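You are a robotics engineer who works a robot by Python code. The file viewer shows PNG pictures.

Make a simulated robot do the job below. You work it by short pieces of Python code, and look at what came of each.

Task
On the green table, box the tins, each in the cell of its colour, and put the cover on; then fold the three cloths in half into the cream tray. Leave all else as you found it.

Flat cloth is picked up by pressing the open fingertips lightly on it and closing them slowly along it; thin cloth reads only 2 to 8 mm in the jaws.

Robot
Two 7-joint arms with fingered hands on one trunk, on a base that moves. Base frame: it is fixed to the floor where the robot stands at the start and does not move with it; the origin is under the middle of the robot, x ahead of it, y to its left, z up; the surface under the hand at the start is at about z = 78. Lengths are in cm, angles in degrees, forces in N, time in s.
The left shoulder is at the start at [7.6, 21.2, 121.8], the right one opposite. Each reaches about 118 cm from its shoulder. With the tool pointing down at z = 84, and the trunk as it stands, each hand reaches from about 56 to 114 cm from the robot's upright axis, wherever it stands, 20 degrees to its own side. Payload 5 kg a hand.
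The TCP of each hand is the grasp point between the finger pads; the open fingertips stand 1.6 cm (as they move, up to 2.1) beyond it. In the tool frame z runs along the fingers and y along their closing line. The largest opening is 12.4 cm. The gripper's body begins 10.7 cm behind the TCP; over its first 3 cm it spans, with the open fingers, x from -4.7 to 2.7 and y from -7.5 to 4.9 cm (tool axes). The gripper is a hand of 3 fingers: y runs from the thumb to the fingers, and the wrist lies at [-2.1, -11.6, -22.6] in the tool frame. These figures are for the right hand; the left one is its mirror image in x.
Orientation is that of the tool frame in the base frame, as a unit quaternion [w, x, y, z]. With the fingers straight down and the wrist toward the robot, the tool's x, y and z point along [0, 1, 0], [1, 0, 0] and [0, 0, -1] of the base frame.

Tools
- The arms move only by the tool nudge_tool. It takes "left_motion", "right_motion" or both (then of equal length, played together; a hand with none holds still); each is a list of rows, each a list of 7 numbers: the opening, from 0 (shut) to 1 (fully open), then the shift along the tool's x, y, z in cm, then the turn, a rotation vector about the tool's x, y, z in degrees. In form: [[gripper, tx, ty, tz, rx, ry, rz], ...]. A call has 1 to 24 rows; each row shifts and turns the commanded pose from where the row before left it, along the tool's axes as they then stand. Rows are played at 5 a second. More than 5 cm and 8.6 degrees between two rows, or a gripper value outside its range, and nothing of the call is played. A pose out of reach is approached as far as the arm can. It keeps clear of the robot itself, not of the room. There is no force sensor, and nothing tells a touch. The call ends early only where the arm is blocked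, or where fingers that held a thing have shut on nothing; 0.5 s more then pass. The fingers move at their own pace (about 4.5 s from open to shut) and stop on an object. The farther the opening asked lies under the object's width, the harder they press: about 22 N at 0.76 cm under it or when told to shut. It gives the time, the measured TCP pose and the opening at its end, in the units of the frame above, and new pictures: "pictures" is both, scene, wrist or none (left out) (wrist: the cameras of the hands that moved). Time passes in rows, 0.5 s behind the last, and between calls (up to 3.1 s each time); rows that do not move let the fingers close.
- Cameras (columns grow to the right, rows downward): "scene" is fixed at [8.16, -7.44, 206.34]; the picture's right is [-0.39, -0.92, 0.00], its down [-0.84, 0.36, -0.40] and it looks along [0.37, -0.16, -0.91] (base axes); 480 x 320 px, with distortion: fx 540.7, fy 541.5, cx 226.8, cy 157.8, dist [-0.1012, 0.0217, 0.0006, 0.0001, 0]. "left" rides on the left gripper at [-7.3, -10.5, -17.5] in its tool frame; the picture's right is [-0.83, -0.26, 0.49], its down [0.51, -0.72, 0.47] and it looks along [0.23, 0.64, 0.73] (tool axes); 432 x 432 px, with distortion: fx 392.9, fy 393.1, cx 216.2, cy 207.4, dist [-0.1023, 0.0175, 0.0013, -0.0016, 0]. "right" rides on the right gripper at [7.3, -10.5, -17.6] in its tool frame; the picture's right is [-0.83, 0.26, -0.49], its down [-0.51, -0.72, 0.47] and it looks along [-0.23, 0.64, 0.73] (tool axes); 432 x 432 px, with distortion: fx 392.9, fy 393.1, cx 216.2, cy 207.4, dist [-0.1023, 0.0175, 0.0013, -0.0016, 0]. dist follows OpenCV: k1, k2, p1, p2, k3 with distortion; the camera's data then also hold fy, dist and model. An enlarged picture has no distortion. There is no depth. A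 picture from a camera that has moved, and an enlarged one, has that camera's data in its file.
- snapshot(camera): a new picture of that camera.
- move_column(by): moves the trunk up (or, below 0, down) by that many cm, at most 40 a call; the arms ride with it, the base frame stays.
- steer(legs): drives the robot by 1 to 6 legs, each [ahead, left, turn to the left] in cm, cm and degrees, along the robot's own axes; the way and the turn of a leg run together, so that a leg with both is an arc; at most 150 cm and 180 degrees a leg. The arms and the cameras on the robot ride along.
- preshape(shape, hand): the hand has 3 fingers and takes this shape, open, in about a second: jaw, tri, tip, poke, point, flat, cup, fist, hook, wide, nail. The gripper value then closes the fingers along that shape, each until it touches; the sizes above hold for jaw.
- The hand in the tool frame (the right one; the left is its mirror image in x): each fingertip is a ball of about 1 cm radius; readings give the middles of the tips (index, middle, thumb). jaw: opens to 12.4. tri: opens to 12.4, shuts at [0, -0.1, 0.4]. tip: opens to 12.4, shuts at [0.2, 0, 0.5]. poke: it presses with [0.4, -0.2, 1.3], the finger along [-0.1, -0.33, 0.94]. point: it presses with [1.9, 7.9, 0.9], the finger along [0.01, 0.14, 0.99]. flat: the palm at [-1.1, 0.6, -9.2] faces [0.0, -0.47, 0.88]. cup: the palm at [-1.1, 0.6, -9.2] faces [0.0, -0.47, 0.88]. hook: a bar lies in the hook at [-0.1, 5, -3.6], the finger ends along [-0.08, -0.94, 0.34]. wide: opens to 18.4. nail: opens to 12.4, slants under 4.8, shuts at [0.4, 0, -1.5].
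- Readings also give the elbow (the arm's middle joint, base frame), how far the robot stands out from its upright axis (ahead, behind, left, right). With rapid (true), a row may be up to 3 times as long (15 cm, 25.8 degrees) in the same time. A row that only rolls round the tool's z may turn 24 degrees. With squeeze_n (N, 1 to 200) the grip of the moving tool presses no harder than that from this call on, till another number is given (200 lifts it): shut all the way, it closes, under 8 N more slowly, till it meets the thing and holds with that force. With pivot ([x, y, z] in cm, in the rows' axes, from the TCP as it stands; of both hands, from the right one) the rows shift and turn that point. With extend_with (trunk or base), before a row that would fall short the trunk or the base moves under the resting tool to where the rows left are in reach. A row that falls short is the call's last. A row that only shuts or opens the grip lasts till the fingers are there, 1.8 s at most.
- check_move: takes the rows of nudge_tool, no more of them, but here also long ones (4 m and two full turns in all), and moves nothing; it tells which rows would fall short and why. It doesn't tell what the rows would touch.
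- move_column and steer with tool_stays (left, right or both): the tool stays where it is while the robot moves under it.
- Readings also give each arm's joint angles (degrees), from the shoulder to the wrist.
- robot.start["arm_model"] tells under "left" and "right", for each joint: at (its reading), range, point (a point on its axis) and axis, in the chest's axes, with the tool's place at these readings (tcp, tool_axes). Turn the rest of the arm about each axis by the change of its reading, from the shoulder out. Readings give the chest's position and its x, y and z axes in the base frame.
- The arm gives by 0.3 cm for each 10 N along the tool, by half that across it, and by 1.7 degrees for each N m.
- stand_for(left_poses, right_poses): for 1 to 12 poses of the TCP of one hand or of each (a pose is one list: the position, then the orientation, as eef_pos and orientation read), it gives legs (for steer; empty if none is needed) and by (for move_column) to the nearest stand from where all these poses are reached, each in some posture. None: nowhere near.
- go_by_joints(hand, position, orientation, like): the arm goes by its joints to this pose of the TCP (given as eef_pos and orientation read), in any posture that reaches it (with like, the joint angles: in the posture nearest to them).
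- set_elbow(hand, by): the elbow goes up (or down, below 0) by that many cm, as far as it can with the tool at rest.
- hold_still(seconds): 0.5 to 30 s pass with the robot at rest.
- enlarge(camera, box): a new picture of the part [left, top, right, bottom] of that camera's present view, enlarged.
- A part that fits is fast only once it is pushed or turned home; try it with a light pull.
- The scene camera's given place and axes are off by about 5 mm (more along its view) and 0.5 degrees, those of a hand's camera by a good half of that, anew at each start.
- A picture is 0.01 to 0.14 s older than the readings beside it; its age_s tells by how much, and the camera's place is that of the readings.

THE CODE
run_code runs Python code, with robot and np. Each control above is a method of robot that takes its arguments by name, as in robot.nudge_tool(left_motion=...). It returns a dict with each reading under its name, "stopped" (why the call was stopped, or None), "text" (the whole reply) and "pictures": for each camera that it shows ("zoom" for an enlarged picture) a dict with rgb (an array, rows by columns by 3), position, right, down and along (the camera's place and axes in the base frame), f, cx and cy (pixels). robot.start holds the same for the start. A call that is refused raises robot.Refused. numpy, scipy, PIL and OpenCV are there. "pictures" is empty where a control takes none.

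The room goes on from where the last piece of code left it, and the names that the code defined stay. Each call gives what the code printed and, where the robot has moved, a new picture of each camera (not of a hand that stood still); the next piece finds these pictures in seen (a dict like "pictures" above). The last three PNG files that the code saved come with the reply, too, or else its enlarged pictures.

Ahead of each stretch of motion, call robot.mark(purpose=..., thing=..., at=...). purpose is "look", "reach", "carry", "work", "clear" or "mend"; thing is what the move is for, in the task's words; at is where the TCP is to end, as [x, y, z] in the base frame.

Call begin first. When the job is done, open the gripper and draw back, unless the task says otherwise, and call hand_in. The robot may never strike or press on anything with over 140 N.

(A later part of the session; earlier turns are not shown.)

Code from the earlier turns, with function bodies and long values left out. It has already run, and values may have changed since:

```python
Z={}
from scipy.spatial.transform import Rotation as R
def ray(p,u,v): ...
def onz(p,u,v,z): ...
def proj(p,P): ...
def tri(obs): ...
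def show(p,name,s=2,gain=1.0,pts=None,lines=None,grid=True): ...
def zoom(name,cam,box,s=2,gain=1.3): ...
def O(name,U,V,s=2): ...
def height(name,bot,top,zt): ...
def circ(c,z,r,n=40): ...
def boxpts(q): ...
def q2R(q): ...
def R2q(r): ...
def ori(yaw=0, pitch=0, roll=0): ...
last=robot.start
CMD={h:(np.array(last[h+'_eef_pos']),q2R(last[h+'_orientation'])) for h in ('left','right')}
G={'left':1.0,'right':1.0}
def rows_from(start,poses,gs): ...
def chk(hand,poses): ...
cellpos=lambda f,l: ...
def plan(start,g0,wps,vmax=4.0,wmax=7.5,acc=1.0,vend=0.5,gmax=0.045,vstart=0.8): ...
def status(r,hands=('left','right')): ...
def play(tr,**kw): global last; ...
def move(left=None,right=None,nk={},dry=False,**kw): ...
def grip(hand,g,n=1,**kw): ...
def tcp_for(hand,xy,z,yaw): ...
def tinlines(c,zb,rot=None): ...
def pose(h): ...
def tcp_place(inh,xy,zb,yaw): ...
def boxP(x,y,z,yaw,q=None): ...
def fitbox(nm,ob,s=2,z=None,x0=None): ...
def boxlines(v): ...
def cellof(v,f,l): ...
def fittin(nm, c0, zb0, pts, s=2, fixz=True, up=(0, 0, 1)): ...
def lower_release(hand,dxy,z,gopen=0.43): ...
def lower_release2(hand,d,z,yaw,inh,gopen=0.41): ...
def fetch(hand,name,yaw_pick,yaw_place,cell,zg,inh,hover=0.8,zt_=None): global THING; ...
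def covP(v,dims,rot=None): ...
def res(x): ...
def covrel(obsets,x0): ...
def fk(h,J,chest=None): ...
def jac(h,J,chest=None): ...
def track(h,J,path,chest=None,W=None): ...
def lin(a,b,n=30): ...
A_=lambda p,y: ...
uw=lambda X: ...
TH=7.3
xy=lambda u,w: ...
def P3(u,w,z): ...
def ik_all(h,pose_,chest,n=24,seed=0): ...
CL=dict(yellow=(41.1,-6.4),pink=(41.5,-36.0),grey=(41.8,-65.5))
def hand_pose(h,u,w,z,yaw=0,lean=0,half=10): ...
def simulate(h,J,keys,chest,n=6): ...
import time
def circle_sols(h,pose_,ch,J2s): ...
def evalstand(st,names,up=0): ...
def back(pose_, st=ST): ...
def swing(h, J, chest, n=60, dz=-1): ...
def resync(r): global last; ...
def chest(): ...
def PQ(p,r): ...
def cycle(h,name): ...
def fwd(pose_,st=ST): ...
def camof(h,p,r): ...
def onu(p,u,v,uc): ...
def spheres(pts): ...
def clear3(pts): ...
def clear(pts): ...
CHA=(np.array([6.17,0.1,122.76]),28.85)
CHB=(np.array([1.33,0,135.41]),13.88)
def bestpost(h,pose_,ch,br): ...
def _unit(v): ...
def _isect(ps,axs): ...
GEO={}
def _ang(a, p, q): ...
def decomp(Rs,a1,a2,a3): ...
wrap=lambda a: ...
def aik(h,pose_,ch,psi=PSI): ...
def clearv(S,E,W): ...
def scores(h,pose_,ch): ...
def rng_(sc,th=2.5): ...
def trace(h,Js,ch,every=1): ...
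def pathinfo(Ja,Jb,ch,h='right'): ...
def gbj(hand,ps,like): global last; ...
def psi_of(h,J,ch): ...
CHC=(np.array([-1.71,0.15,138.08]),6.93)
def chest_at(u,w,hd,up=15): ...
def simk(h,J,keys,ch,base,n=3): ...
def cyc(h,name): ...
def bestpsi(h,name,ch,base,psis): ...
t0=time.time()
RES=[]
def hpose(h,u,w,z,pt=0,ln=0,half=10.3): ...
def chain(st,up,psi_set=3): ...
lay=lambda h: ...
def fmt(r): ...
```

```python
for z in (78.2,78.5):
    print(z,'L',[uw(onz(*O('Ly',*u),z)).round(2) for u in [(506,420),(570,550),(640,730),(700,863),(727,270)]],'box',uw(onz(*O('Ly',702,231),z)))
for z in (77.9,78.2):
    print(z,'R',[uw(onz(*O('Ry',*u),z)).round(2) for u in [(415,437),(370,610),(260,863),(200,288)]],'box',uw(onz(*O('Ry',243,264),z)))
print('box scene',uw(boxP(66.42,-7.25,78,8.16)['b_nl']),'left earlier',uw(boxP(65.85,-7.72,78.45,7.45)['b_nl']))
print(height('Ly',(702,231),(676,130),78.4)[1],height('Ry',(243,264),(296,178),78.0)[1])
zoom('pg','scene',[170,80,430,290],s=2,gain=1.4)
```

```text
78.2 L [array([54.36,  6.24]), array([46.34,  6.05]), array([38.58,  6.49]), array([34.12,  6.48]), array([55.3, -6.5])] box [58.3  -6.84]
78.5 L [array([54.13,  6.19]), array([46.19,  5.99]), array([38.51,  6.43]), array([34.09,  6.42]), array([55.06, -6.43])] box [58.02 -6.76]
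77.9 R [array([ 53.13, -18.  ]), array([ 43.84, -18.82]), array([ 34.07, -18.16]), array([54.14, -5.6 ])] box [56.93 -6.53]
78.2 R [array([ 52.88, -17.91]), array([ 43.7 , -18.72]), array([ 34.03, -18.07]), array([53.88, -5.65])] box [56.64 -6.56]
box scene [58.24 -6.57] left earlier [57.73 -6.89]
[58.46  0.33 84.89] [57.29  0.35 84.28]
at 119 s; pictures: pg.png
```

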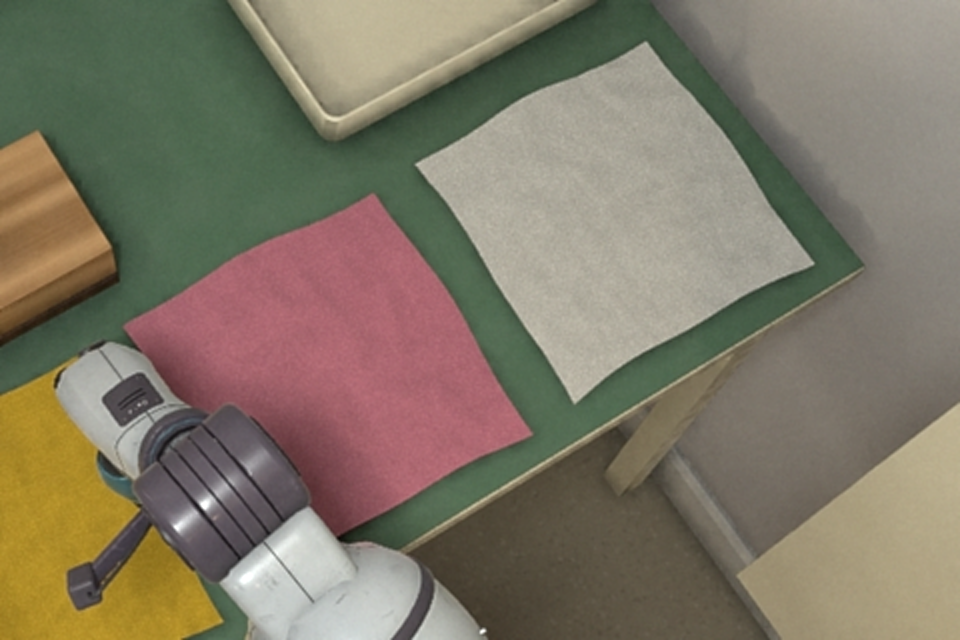

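```python
robot.mark(purpose='reach',thing='yellow cloth',at=list(P3(40.75,-16.3,79.5)))
wl=[dict(p=P3(41.4,3.6,84),rad=2),dict(p=P3(41.4,3.6,80.9),r=ori(TH),g=0.33)]
wr=[dict(p=P3(40.75,-16.3,83),rad=2),dict(p=P3(40.75,-16.3,80.6),r=ori(TH),g=0.33)]
tr=move(left=wl,right=wr,dry=True,vmax=2.5)
c=robot.check_move(**{h+'_motion':rows_from(CMD[h],*tr[h]) for h in tr});print(c['text'])
if 'every row' in c['text']:
    play(tr)
    zoom('Ry2','right',[0,0,432,432],s=2,gain=1.6)
    zoom('Ly2','left',[0,0,432,432],s=2,gain=1.8)
```

```text
rows 6
every row is in reach
left fingertips at the last pose, as now bent (base frame): [[43.6, 8.4, 80.3], [43.3, 10.8, 80.3], [37.4, 8.4, 80.5]]
right fingertips at the last pose, as now bent (base frame): [[45.3, -9.8, 80.0], [45.7, -12.1, 80.0], [39.3, -11.4, 80.3]]
t 120.6 stopped: None
left [40.55  8.76 80.8 ] err [-0.06 -0.07 -0.1 ] [-0.11  0.4   0.24] gap 4.09 tips [[-0.77, 2.99, 0.48], [1.56, 3.0, 0.47], [-0.03, -3.18, 0.39]] elbow [6.6, 46.6, 94.29] J [17.6, 24.3, -53.5, 121.1, -9.7, -90.7, 63.5]
right [ 42.5  -10.96  80.57] err [ 0.01  0.03 -0.03] [-0.    0.    0.24] gap 4.09 tips [[0.79, 3.02, 0.57], [-1.55, 2.99, 0.45], [0.03, -3.09, 0.26]] elbow [-9.89, -26.99, 92.49] J [-5.4, 18.0, -8.9, 124.4, 9.4, -71.9, 10.7]
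at 121 s; pictures: scene, right, left, Ry2.png, Ly2.png
```

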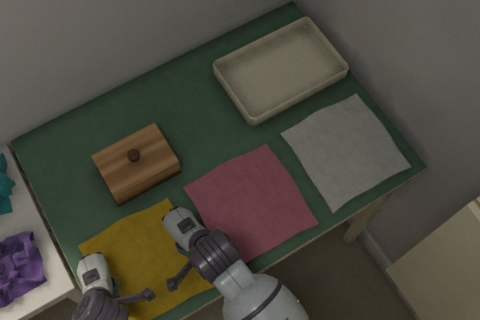

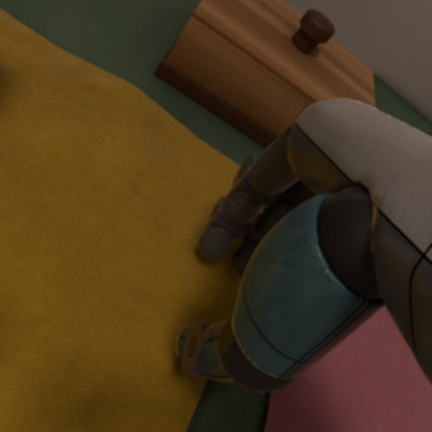

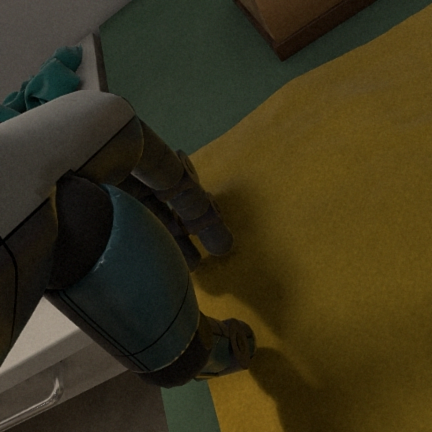

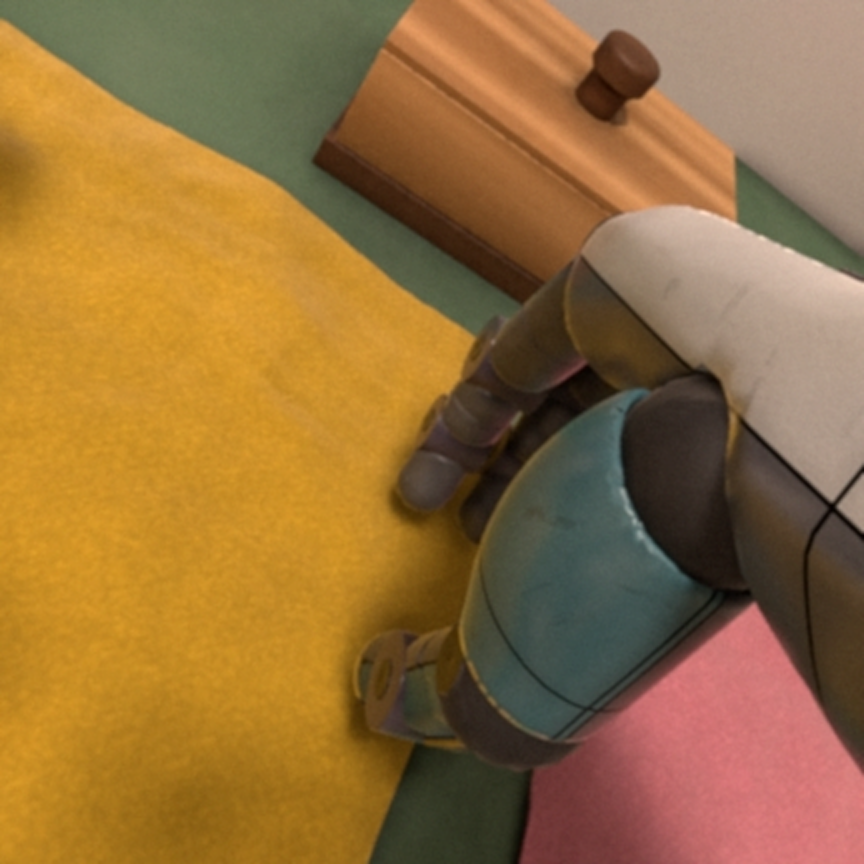

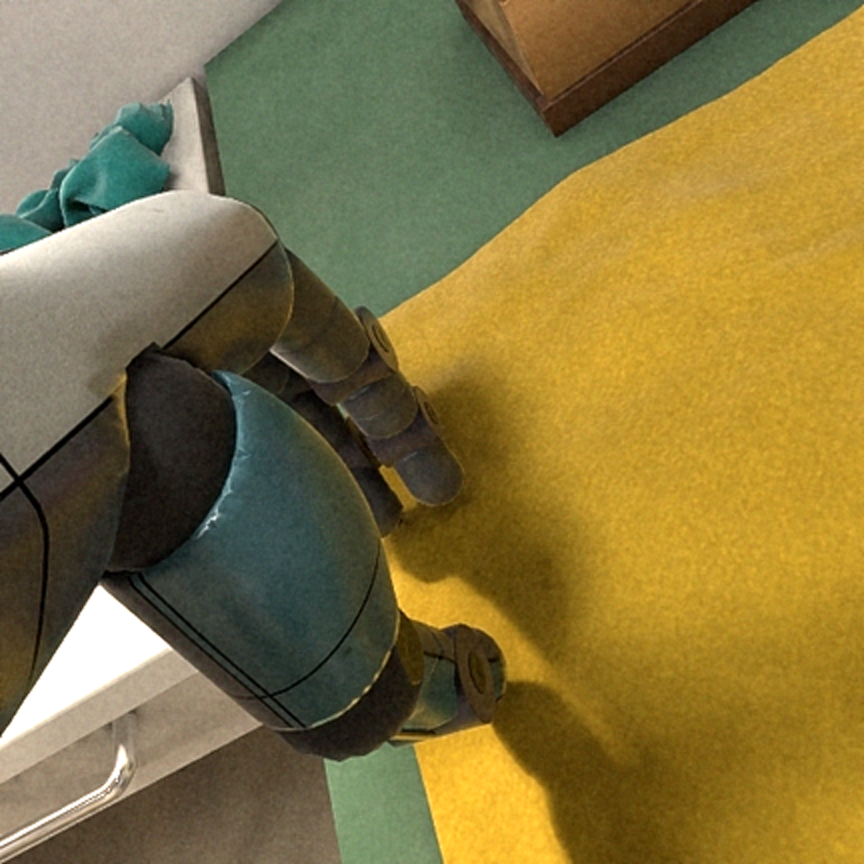

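```python
for a,b,pa,pb in [('Ly','Ly2',(702,231),(556,137)),('Ly','Ly2',(727,270),(579,169)),('Ry','Ry2',(243,264),(312,160)),('Ry','Ry2',(200,288),(272,180))]:
    X,e=tri([O(a,*pa),O(b,*pb)]);print(a,uw(X),X[2].round(2),np.round(e,2))
for z in (78.2,78.5): print('L',z,[uw(onz(*O('Ly2',*u),z)).round(2) for u in [(579,169),(385,317),(860,8),(417,745),(441,863)]])
for z in (77.9,78.2): print('R',z,[uw(onz(*O('Ry2',*u),z)).round(2) for u in [(272,180),(0,17),(472,335),(412,746),(370,863)]])
print('scene far edge',[uw(onz(*O('cl_y',*u),78.1)).round(2) for u in [(155,299),(210,268),(270,235),(360,173),(440,141),(500,115),(565,80)]])
zoom('hs','scene',[60,190,240,320],s=2,gain=1.5)
pts=[]
for h in ('left','right'):
    p,r_=pose(h);pts+=[p+r_.apply(t) for t in last[h+'_fingertips']]+[p+r_.apply([7.3*(1 if h=='right' else -1),-10.5,-17.5])]
show(Z['hs'],'hs',2,1.5,pts=pts)
```

```text
Ly [58.17 -6.81] 78.35 [0.01 0.01]
Ly [54.95 -6.55] 78.75 [0.18 0.18]
Ry [57.56 -6.44] 77.24 [0.01 0.01]
Ry [54.05 -5.69] 78.0 [0.07 0.07]
L 78.2 [array([55.74, -6.8 ]), array([54.61,  3.15]), array([ 54.62, -17.87]), array([37.77,  6.51]), array([34.7 ,  6.65])]
L 78.5 [array([55.38, -6.76]), array([54.26,  3.05]), array([ 54.27, -17.66]), array([37.67,  6.36]), array([34.65,  6.49])]
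R 77.9 [array([54.16, -5.74]), array([53.34,  4.99]), array([ 52.98, -15.87]), array([ 36.79, -18.3 ]), array([ 33.69, -18.04])]
R 78.2 [array([53.8 , -5.79]), array([52.99,  4.78]), array([ 52.64, -15.77]), array([ 36.7 , -18.16]), array([ 33.63, -17.91])]
scene far edge [array([54.27,  6.39]), array([54.35,  3.11]), array([54.39, -0.48]), array([55.11, -6.25]), array([ 54.56, -10.88]), array([ 54.24, -14.45]), array([ 54.25, -18.54])]
at 121 s; pictures: hs.png
```

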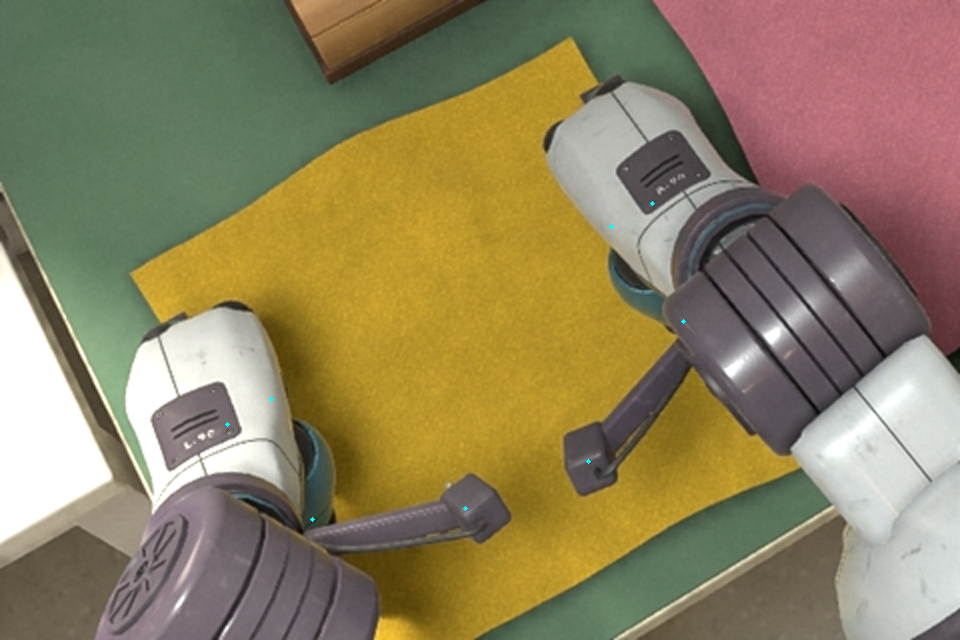

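```python
for nm,l,r_,dz in [('plate',(196,425),(663,171),13),('cam',(478,505),(590,455),18.5),('knuckle',(232,306),(553,137),7)]:
    print(nm,uw(onz(*O('hs',*l),80.6+dz)),uw(onz(*O('hs',*r_),80.6+dz)))
```

```text
plate [41.02  4.85] [ 40.89 -17.93]
cam [30.68 -4.33] [30.18 -9.18]
knuckle [47.    1.86] [ 46.78 -14.72]
at 121 s; pictures: none, as the robot has not moved
```

```python
robot.mark(purpose='work',thing='yellow cloth',at=list(P3(40.9,-16.3,79.3)))
r=move(left=[dict(p=P3(41.45,3.6,79.7))],right=[dict(p=P3(40.9,-16.3,79.25))],vmax=0.6,vend=0.3,vstart=0.5)
```

```text
rows 3
t 121.7 stopped: None
left [40.66  8.84 79.93] err [0.   0.   0.23] [-0.31 -0.18  0.24] gap 4.12 tips [[-0.85, 2.94, 0.43], [1.64, 2.91, 0.52], [-0.03, -3.18, 0.39]] elbow [6.29, 46.68, 94.2] J [17.1, 24.4, -53.6, 120.1, -10.5, -89.2, 63.9]
right [ 42.53 -11.02  79.31] err [-0.11 -0.05  0.06] [-0.    0.    0.24] gap 4.23 tips [[0.79, 3.02, 0.57], [-1.55, 2.99, 0.45], [-0.05, -2.97, 0.32]] elbow [-10.13, -26.91, 92.5] J [-5.7, 17.8, -9.0, 122.9, 9.2, -70.3, 10.5]
at 122 s; pictures: scene, right, left
```

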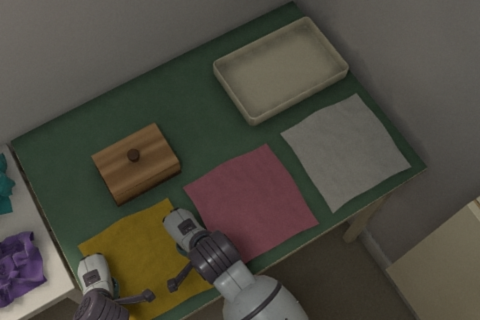

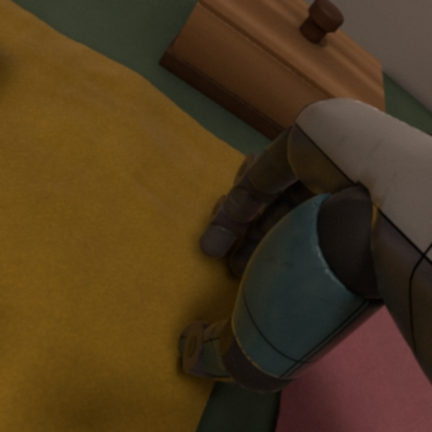

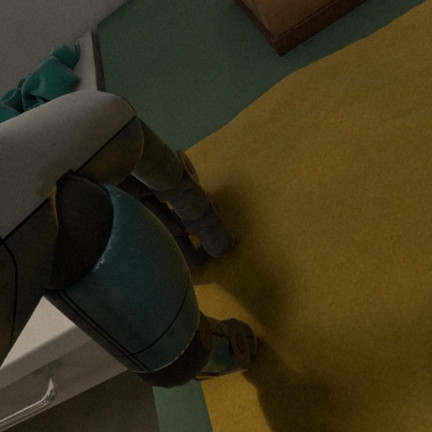

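```python
def pinch(pl,pr,rl,rr):
    gs=[G['left'],G['left']]+list(np.arange(G['left']-0.036,0.09,-0.036))+[0,0]
    n=len(gs)
    return play({'left':([(pl,rl)]*n,gs),'right':([(pr,rr)]*n,gs)},squeeze_n=20)
r=pinch(P3(41.45,3.6,79.75),P3(40.9,-16.3,79.12),ori(TH,1.5),ori(TH,1.5))
zoom('Ry3','right',[60,100,392,432],s=2,gain=1.8)
zoom('Ly3','left',[80,100,412,432],s=2,gain=2.0)
zoom('hs','scene',[60,190,240,320],s=2,gain=1.5)
```

```text
t 126.2 stopped: None
left [40.66  8.85 79.94] err [0.   0.01 0.19] [-0.18 -0.05  0.24] gap 0.0 tips [[-0.73, 0.93, 0.48], [1.56, 1.02, 0.5], [0.0, -0.7, 0.27]] elbow [5.99, 46.81, 94.19] J [16.7, 24.6, -54.2, 120.3, -12.3, -88.6, 64.4]
right [ 42.59 -10.93  79.18] err [-0.05  0.04  0.06] [-0.01 -0.04 -0.08] gap 0.49 tips [[0.83, 0.86, 0.41], [-1.58, 0.8, 0.2], [0.0, -0.4, -0.02]] elbow [-10.91, -26.8, 92.5] J [-6.6, 17.6, -8.9, 123.0, 8.5, -68.1, 10.7]
at 126 s; pictures: scene, right, left, Ry3.png, Ly3.png, hs.png
```

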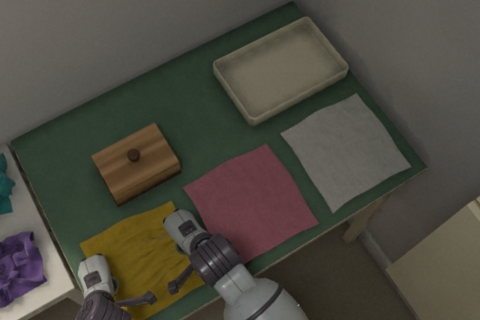

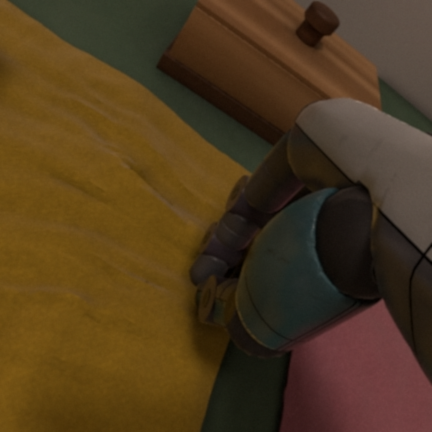

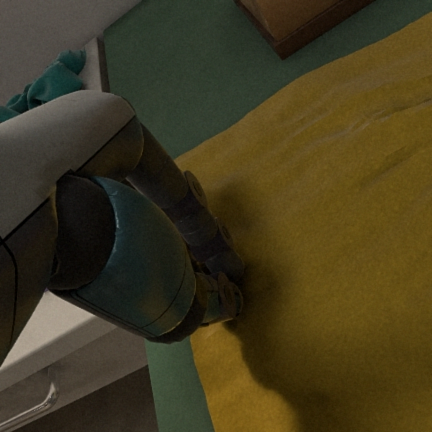

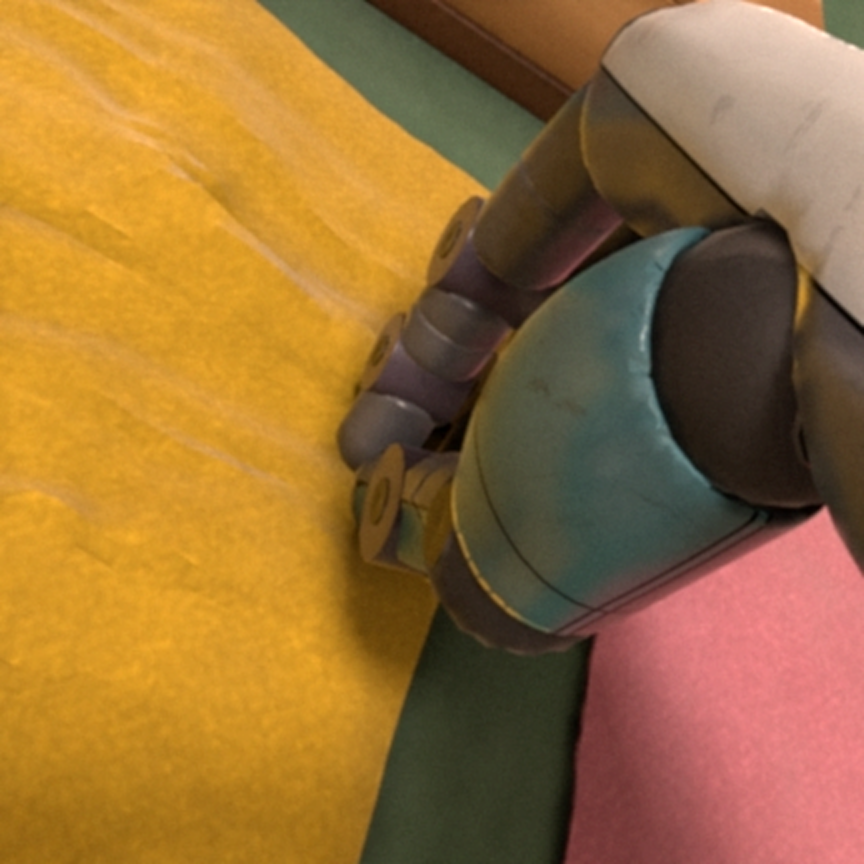

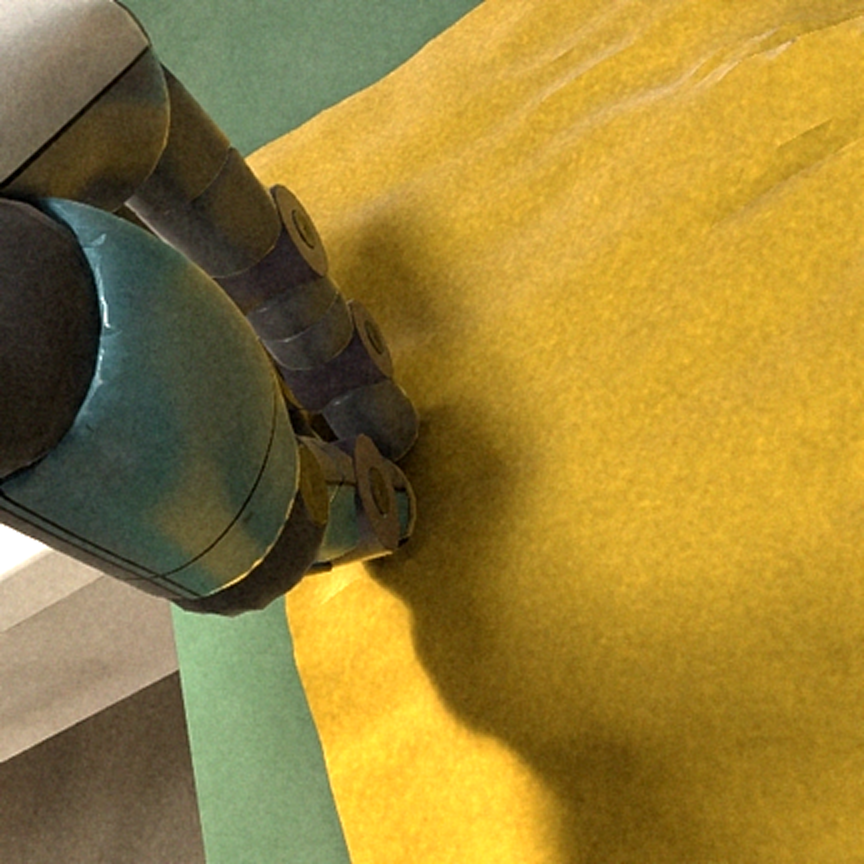

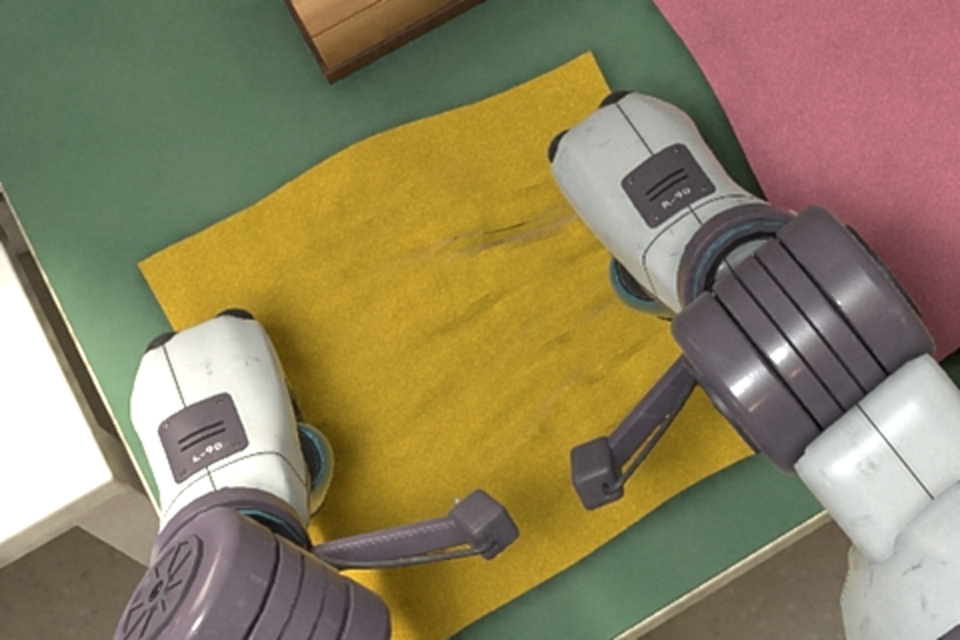

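```python
zoom('Ly4','left',[165,235,275,345],s=2,gain=2.6)
zoom('Ry4','right',[165,235,275,345],s=2,gain=2.2)
print([uw(onz(*O('hs',*u),78.1)).round(2) for u in [(137,265),(590,52),(755,455),(455,637)]])
print('L edge',[uw(onz(*O('Ly3',*u),78.45)).round(2) for u in [(286,597),(300,680),(352,863),(246,160)]])
print('R edge',[uw(onz(*O('Ry3',*u),77.8)).round(2) for u in [(438,606),(400,710),(360,863),(490,190)]])
print(last['text'])
```

```text
[array([54.5 ,  5.93]), array([ 53.08, -19.01]), array([ 30.65, -16.29]), array([30.33,  0.19])]
L edge [array([40.3 ,  6.46]), array([38.41,  6.55]), array([34.74,  6.27]), array([54.59,  4.56])]
R edge [array([ 39.12, -18.33]), array([ 36.7 , -18.05]), array([ 33.86, -18.02]), array([ 52.03, -16.72])]
t: 126.2
left_eef_pos: [40.66, 8.85, 79.94]
left_orientation: [0.01, 0.659, 0.752, 0.009]
left_finger_gap: 0.0
left_shape: jaw
left_fingertips: [[-0.73, 0.93, 0.48], [1.56, 1.02, 0.5], [0.0, -0.7, 0.27]]
left_joint angles: [16.7, 24.6, -54.2, 120.3, -12.3, -88.6, 64.4]
left_elbow: [5.99, 46.81, 94.19]
right_eef_pos: [42.59, -10.93, 79.18]
right_orientation: [0.009, 0.661, 0.75, 0.01]
right_finger_gap: 0.49
right_shape: jaw
right_fingertips: [[0.83, 0.86, 0.41], [-1.58, 0.8, 0.2], [0.0, -0.4, -0.02]]
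right_joint angles: [-6.6, 17.6, -8.9, 123.0, 8.5, -68.1, 10.7]
right_elbow: [-10.91, -26.8, 92.5]
left joints allow a turn about the tool's z of: [290.0, -60.0]
right joints allow a turn about the tool's z of: [30.0, -260.0]
trunk travel left (down, up): [-56.2, 0.1]
robot x, y, heading: [-3.99, 8.07, 0.2]
stands out: [53.0, 26.0, 47.0, 43.0]
chest position: [-5.8, 8.38, 138.12]
chest axes: [[0.993, 0.0013, -0.1179], [-0.0013, 1.0, -0.0002], [0.1179, 0.0003, 0.993]]
at 126 s; pictures: Ly4.png, Ry4.png
```

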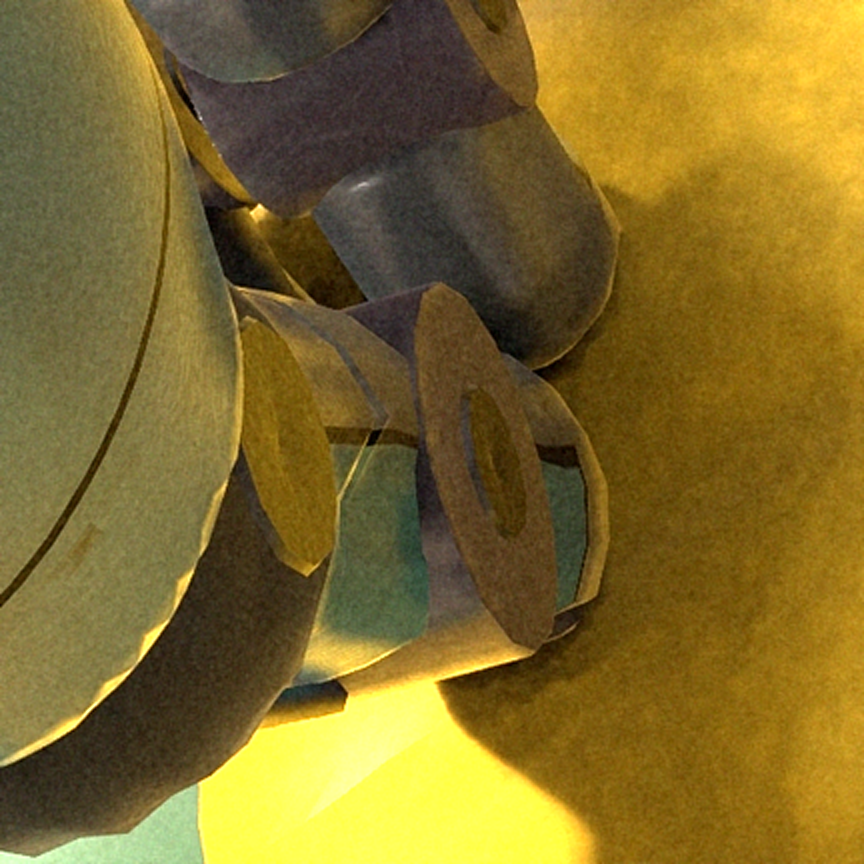

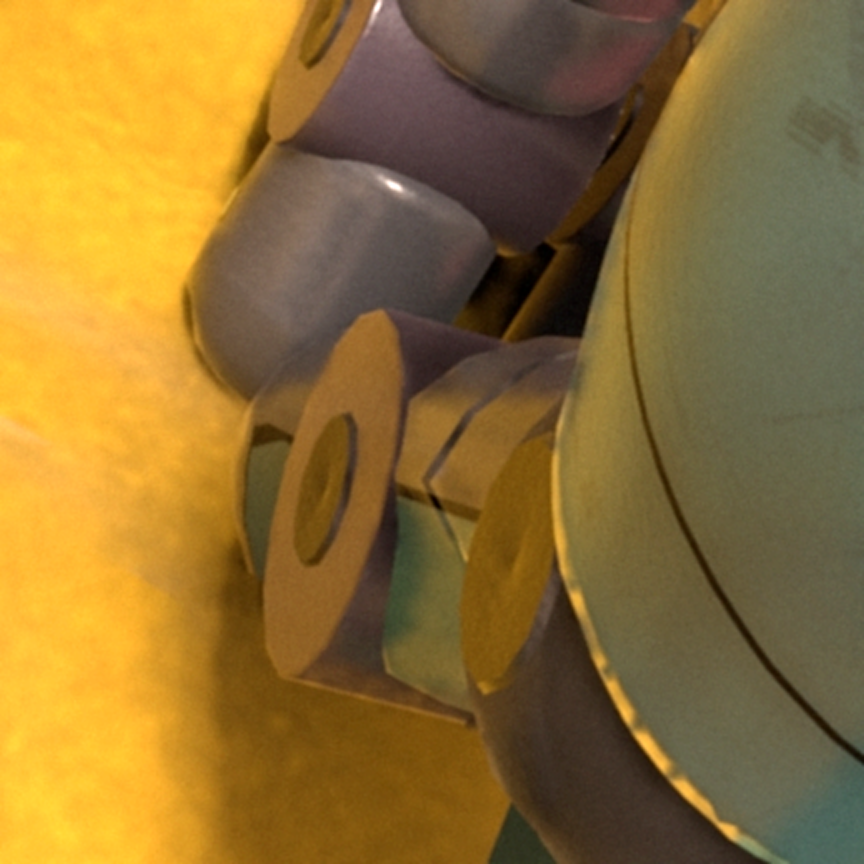

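```python
robot.mark(purpose='work',thing='yellow cloth',at=list(P3(40.9,-16.3,93)))
try:
    r=move(left=[dict(p=CMD['left'][0]+[0,0,3.2])],right=[dict(p=CMD['right'][0]+[0,0,3.2])],vmax=1.0,vstart=0.5)
except RuntimeError as e: print(e)
zoom('Ry3','right',[60,100,392,432],s=2,gain=1.8)
zoom('Ly3','left',[80,100,412,432],s=2,gain=2.0)
zoom('hs','scene',[60,190,240,320],s=2,gain=1.5)
```

```text
rows 4
t: 127.2
left_eef_pos: [40.61, 8.83, 81.89]
left_orientation: [0.009, 0.659, 0.752, 0.009]
left_finger_gap: 0.0
left_shape: jaw
left_fingertips: [[-1.05, 0.55, 0.61], [1.51, 0.42, 0.38], [-0.07, -0.39, 0.38]]
left_joint angles: [17.2, 24.3, -53.5, 122.4, -11.6, -91.1, 63.2]
left_elbow: [6.4, 46.58, 94.21]
right_eef_pos: [42.6, -10.99, 81.35]
right_orientation: [0.009, 0.661, 0.75, 0.01]
right_finger_gap: 0.0
right_shape: jaw
right_fingertips: [[0.86, 0.89, 0.44], [-1.46, 0.8, 0.42], [-0.09, -0.71, 0.18]]
right_joint angles: [-5.8, 17.9, -8.5, 125.4, 9.0, -71.1, 11.0]
right_elbow: [-10.3, -26.99, 92.5]
left joints allow a turn about the tool's z of: [290.0, -50.0]
right joints allow a turn about the tool's z of: [30.0, -240.0]
trunk travel left (down, up): [-56.3, 0.0]
robot x, y, heading: [-4.0, 8.07, 0.2]
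stands out: [53.0, 26.0, 47.0, 43.0]
chest position: [-5.76, 8.36, 138.1]
chest axes: [[0.9929, 0.0012, -0.1189], [-0.0012, 1.0, 0.0], [0.1189, 0.0001, 0.9929]]
stopped in row 3 (left hand): the held thing left the tool; the commanded pose is now the measured one
t 127.2 stopped: stopped in row 3 (left hand): the held thing left the tool; the commanded pose is now the measured one
left [40.61  8.83 81.89] err [-0.05 -0.01 -1.06] [-0.1   0.03  0.24] gap 0.0 tips [[-1.05, 0.55, 0.61], [1.51, 0.42, 0.38], [-0.07, -0.39, 0.38]] elbow [6.4, 46.58, 94.21] J [17.2, 24.3, -53.5, 122.4, -11.6, -91.1, 63.2]
right [ 42.6  -10.99  81.35] err [-0.04 -0.02 -0.97] [-0.01 -0.04 -0.08] gap 0.0 tips [[0.86, 0.89, 0.44], [-1.46, 0.8, 0.42], [-0.09, -0.71, 0.18]] elbow [-10.3, -26.99, 92.5] J [-5.8, 17.9, -8.5, 125.4, 9.0, -71.1, 11.0]
stopped
at 128 s; pictures: scene, right, left, Ry3.png, Ly3.png, hs.png
```

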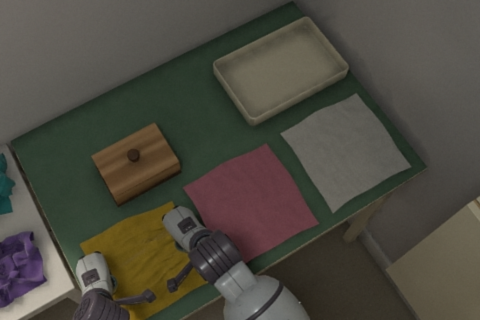

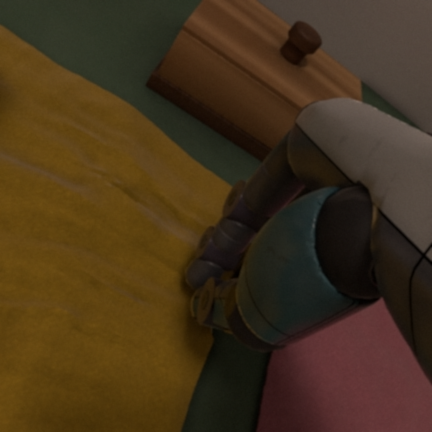

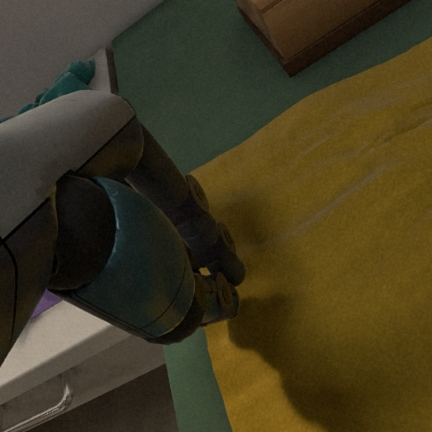

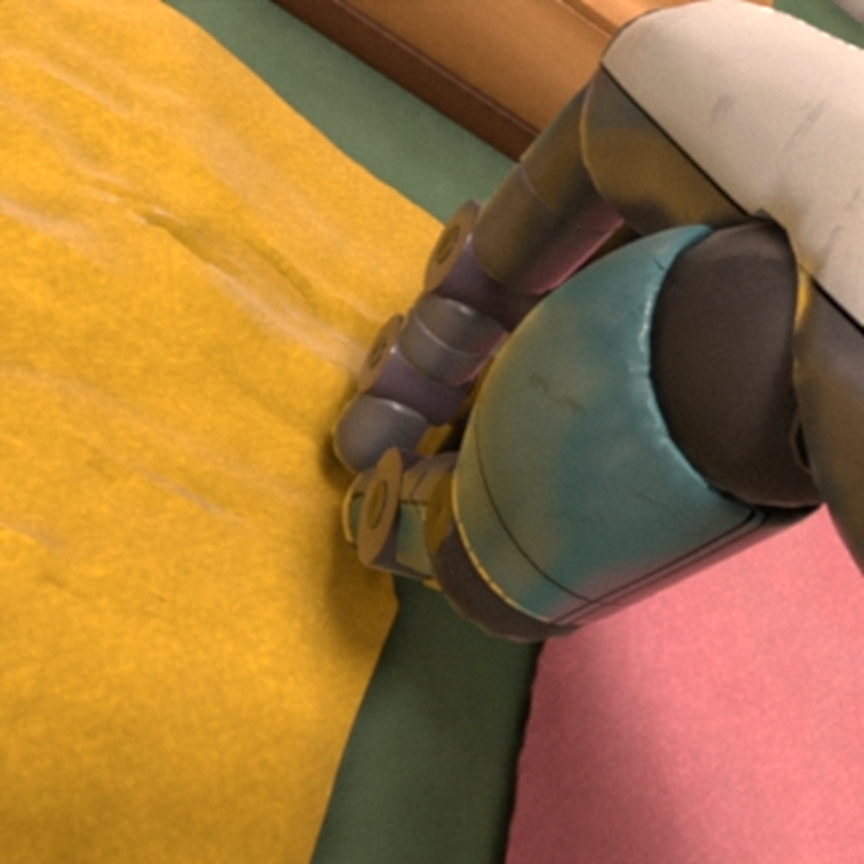

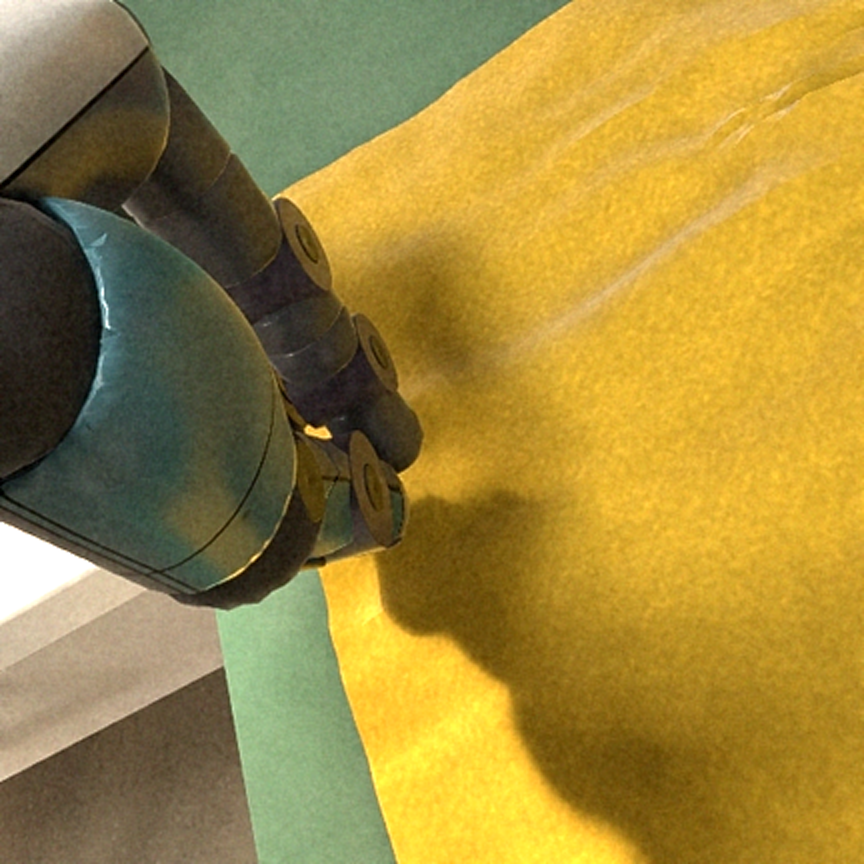

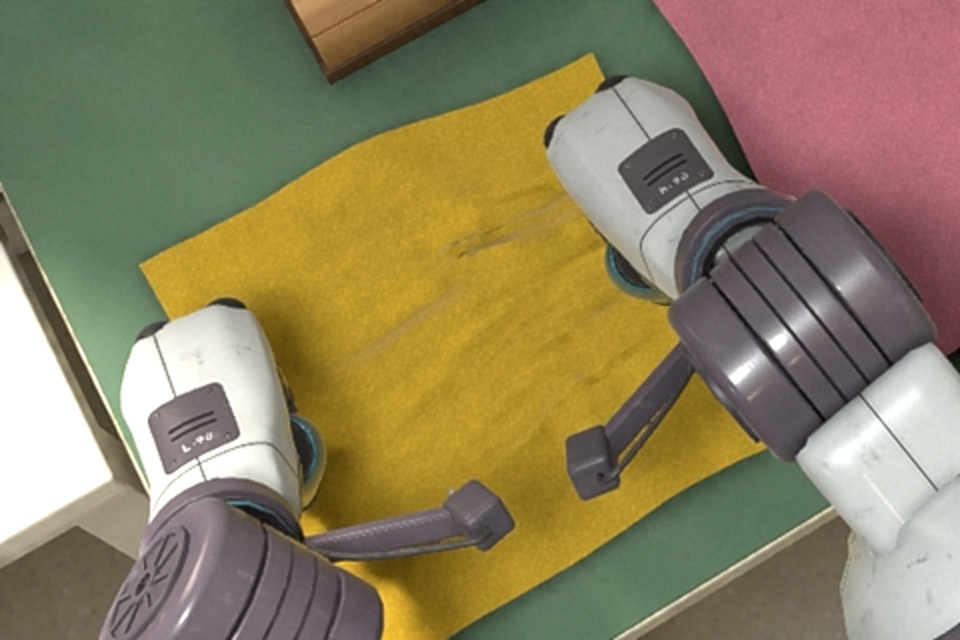

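```python
print('R edge',[uw(onz(*O('Ry3',*u),77.8)).round(2) for u in [(393,580),(397,610),(350,730),(310,863),(446,222)]])
print('L edge',[uw(onz(*O('Ly3',*u),78.45)).round(2) for u in [(320,570),(335,660),(395,863),(283,192)]])
print([uw(onz(*O('hs',*u),78.1)).round(2) for u in [(139,265),(594,53),(765,450),(455,637)]])
zoom('Ry4','right',[155,235,265,345],s=2,gain=2.2)
zoom('Lr','left',[330,0,432,200],s=2,gain=2.2)
zoom('hs2','scene',[140,195,220,275],s=2,gain=1.6)
```

```text
R edge [array([ 40.25, -18.12]), array([ 39.61, -18.44]), array([ 36.63, -18.1 ]), array([ 33.97, -18.04]), array([ 52.07, -16.54])]
L edge [array([41.51,  6.38]), array([39.25,  6.56]), array([34.82,  6.3 ]), array([54.5 ,  4.38])]
[array([54.45,  5.84]), array([ 52.92, -19.17]), array([ 30.62, -16.83]), array([30.33,  0.19])]
at 129 s; pictures: Ry4.png, Lr.png, hs2.png
```

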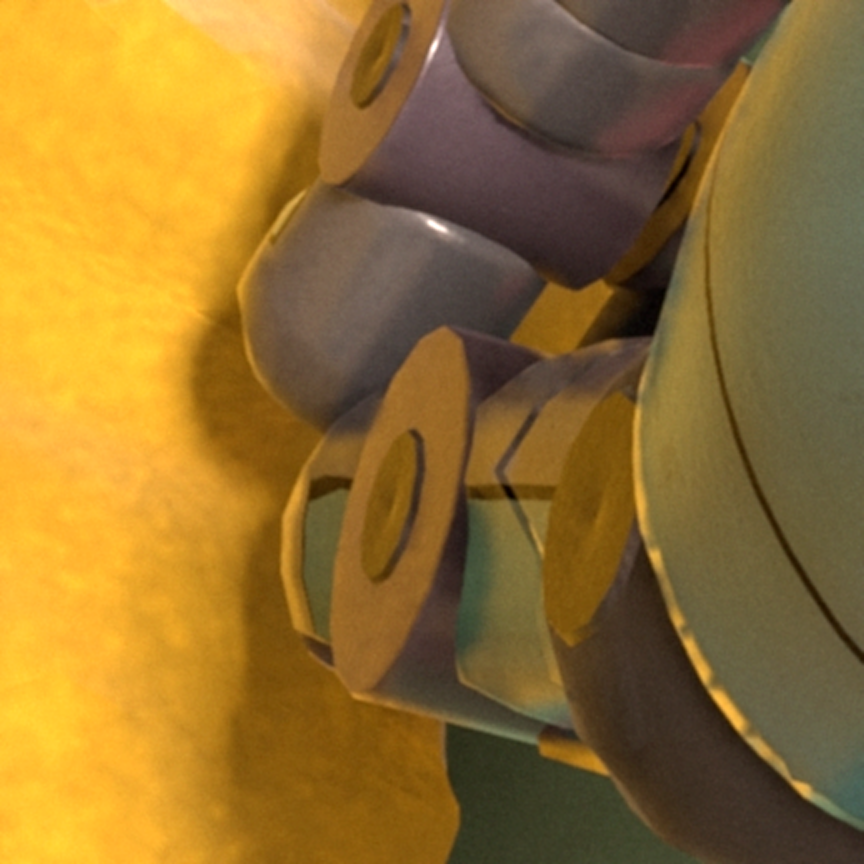

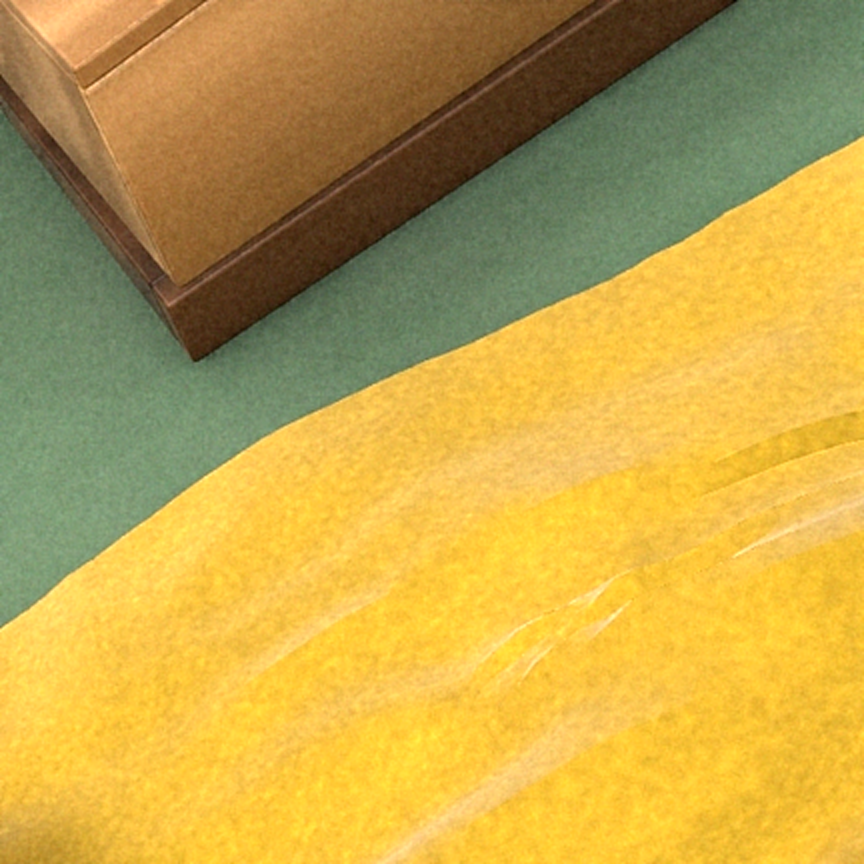

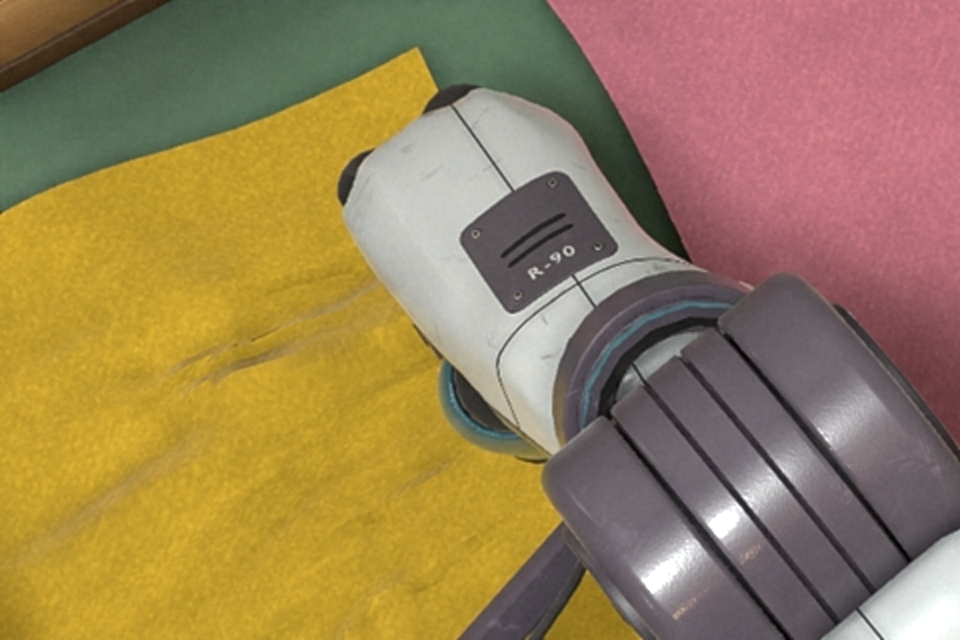

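```python
robot.mark(purpose='mend',thing='yellow cloth',at=list(P3(41.05,-16.3,79.2)))
gw=0.66
r=move(left=[dict(p=P3(41.7,3.4,81.5),r=ori(TH,0.7),g=gw,rad=0.1),dict(p=P3(41.7,3.4,79.9),v=0.7)],right=[dict(p=P3(41.05,-16.1,81.0),r=ori(TH,0.7),g=gw,rad=0.1),dict(p=P3(41.05,-16.1,79.2),v=0.7)],vend=0.3)
```

```text
rows 21
t 135.9 stopped: None
left [40.92  8.7  79.92] err [-0.01  0.03  0.02] [-0.12 -0.04 -0.01] gap 8.06 tips [[-0.91, 4.98, 0.46], [1.59, 5.04, 0.52], [0.05, -5.22, 0.28]] elbow [6.09, 46.39, 94.0] J [16.8, 24.0, -53.5, 119.9, -11.5, -88.8, 63.3]
right [ 42.76 -10.86  79.4 ] err [-0.   -0.11  0.2 ] [-0.21  0.04 -0.08] gap 8.21 tips [[0.9, 4.94, 0.51], [-1.56, 5.03, 0.47], [0.0, -5.12, 0.4]] elbow [-10.21, -26.7, 92.38] J [-5.8, 17.6, -9.2, 123.0, 8.5, -69.7, 10.8]
at 136 s; pictures: scene, right, left
```

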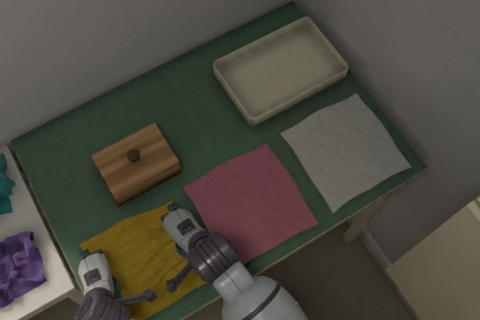

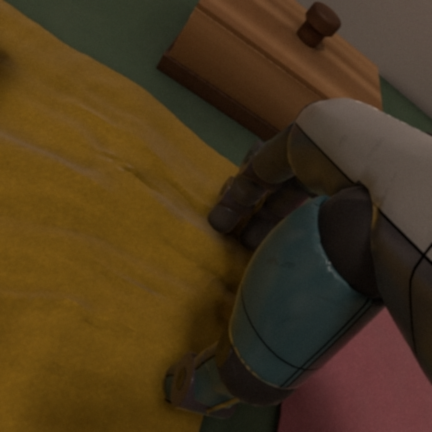

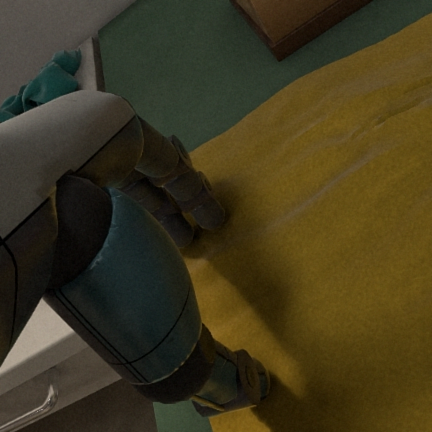

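```python
def closeto(g1,pl,pr,rl,rr,step=0.027):
    gs=list(np.arange(G['left']-step,g1,-step))+[g1];n=len(gs)
    return play({'left':([(pl,rl)]*n,gs),'right':([(pr,rr)]*n,gs)},squeeze_n=20)
r=closeto(0.27,P3(41.7,3.4,79.85),P3(41.05,-16.1,79.25),ori(TH,1.0),ori(TH,1.0))
zoom('Ry3','right',[60,100,392,432],s=2,gain=1.8)
zoom('Ly3','left',[80,100,412,432],s=2,gain=2.0)
zoom('hs','scene',[60,190,240,320],s=2,gain=1.5)
```

```text
t 144.4 stopped: None
left [40.92  8.68 79.91] err [-0.01  0.01  0.06] [-0.16  0.26 -0.01] gap 3.42 tips [[-0.75, 2.51, 0.47], [1.64, 2.58, 0.46], [-0.01, -2.78, 0.31]] elbow [6.09, 46.39, 94.0] J [16.8, 24.0, -53.4, 120.0, -11.5, -88.8, 63.2]
right [ 42.73 -10.79  79.29] err [-0.03 -0.04  0.04] [ 0.03 -0.22 -0.08] gap 2.67 tips [[0.86, 2.13, 0.43], [-1.56, 2.22, 0.39], [0.04, -1.76, 0.17]] elbow [-10.5, -26.68, 92.5] J [-6.1, 17.5, -9.1, 123.1, 8.4, -68.8, 10.8]
at 144 s; pictures: scene, right, left, Ry3.png, Ly3.png, hs.png
```

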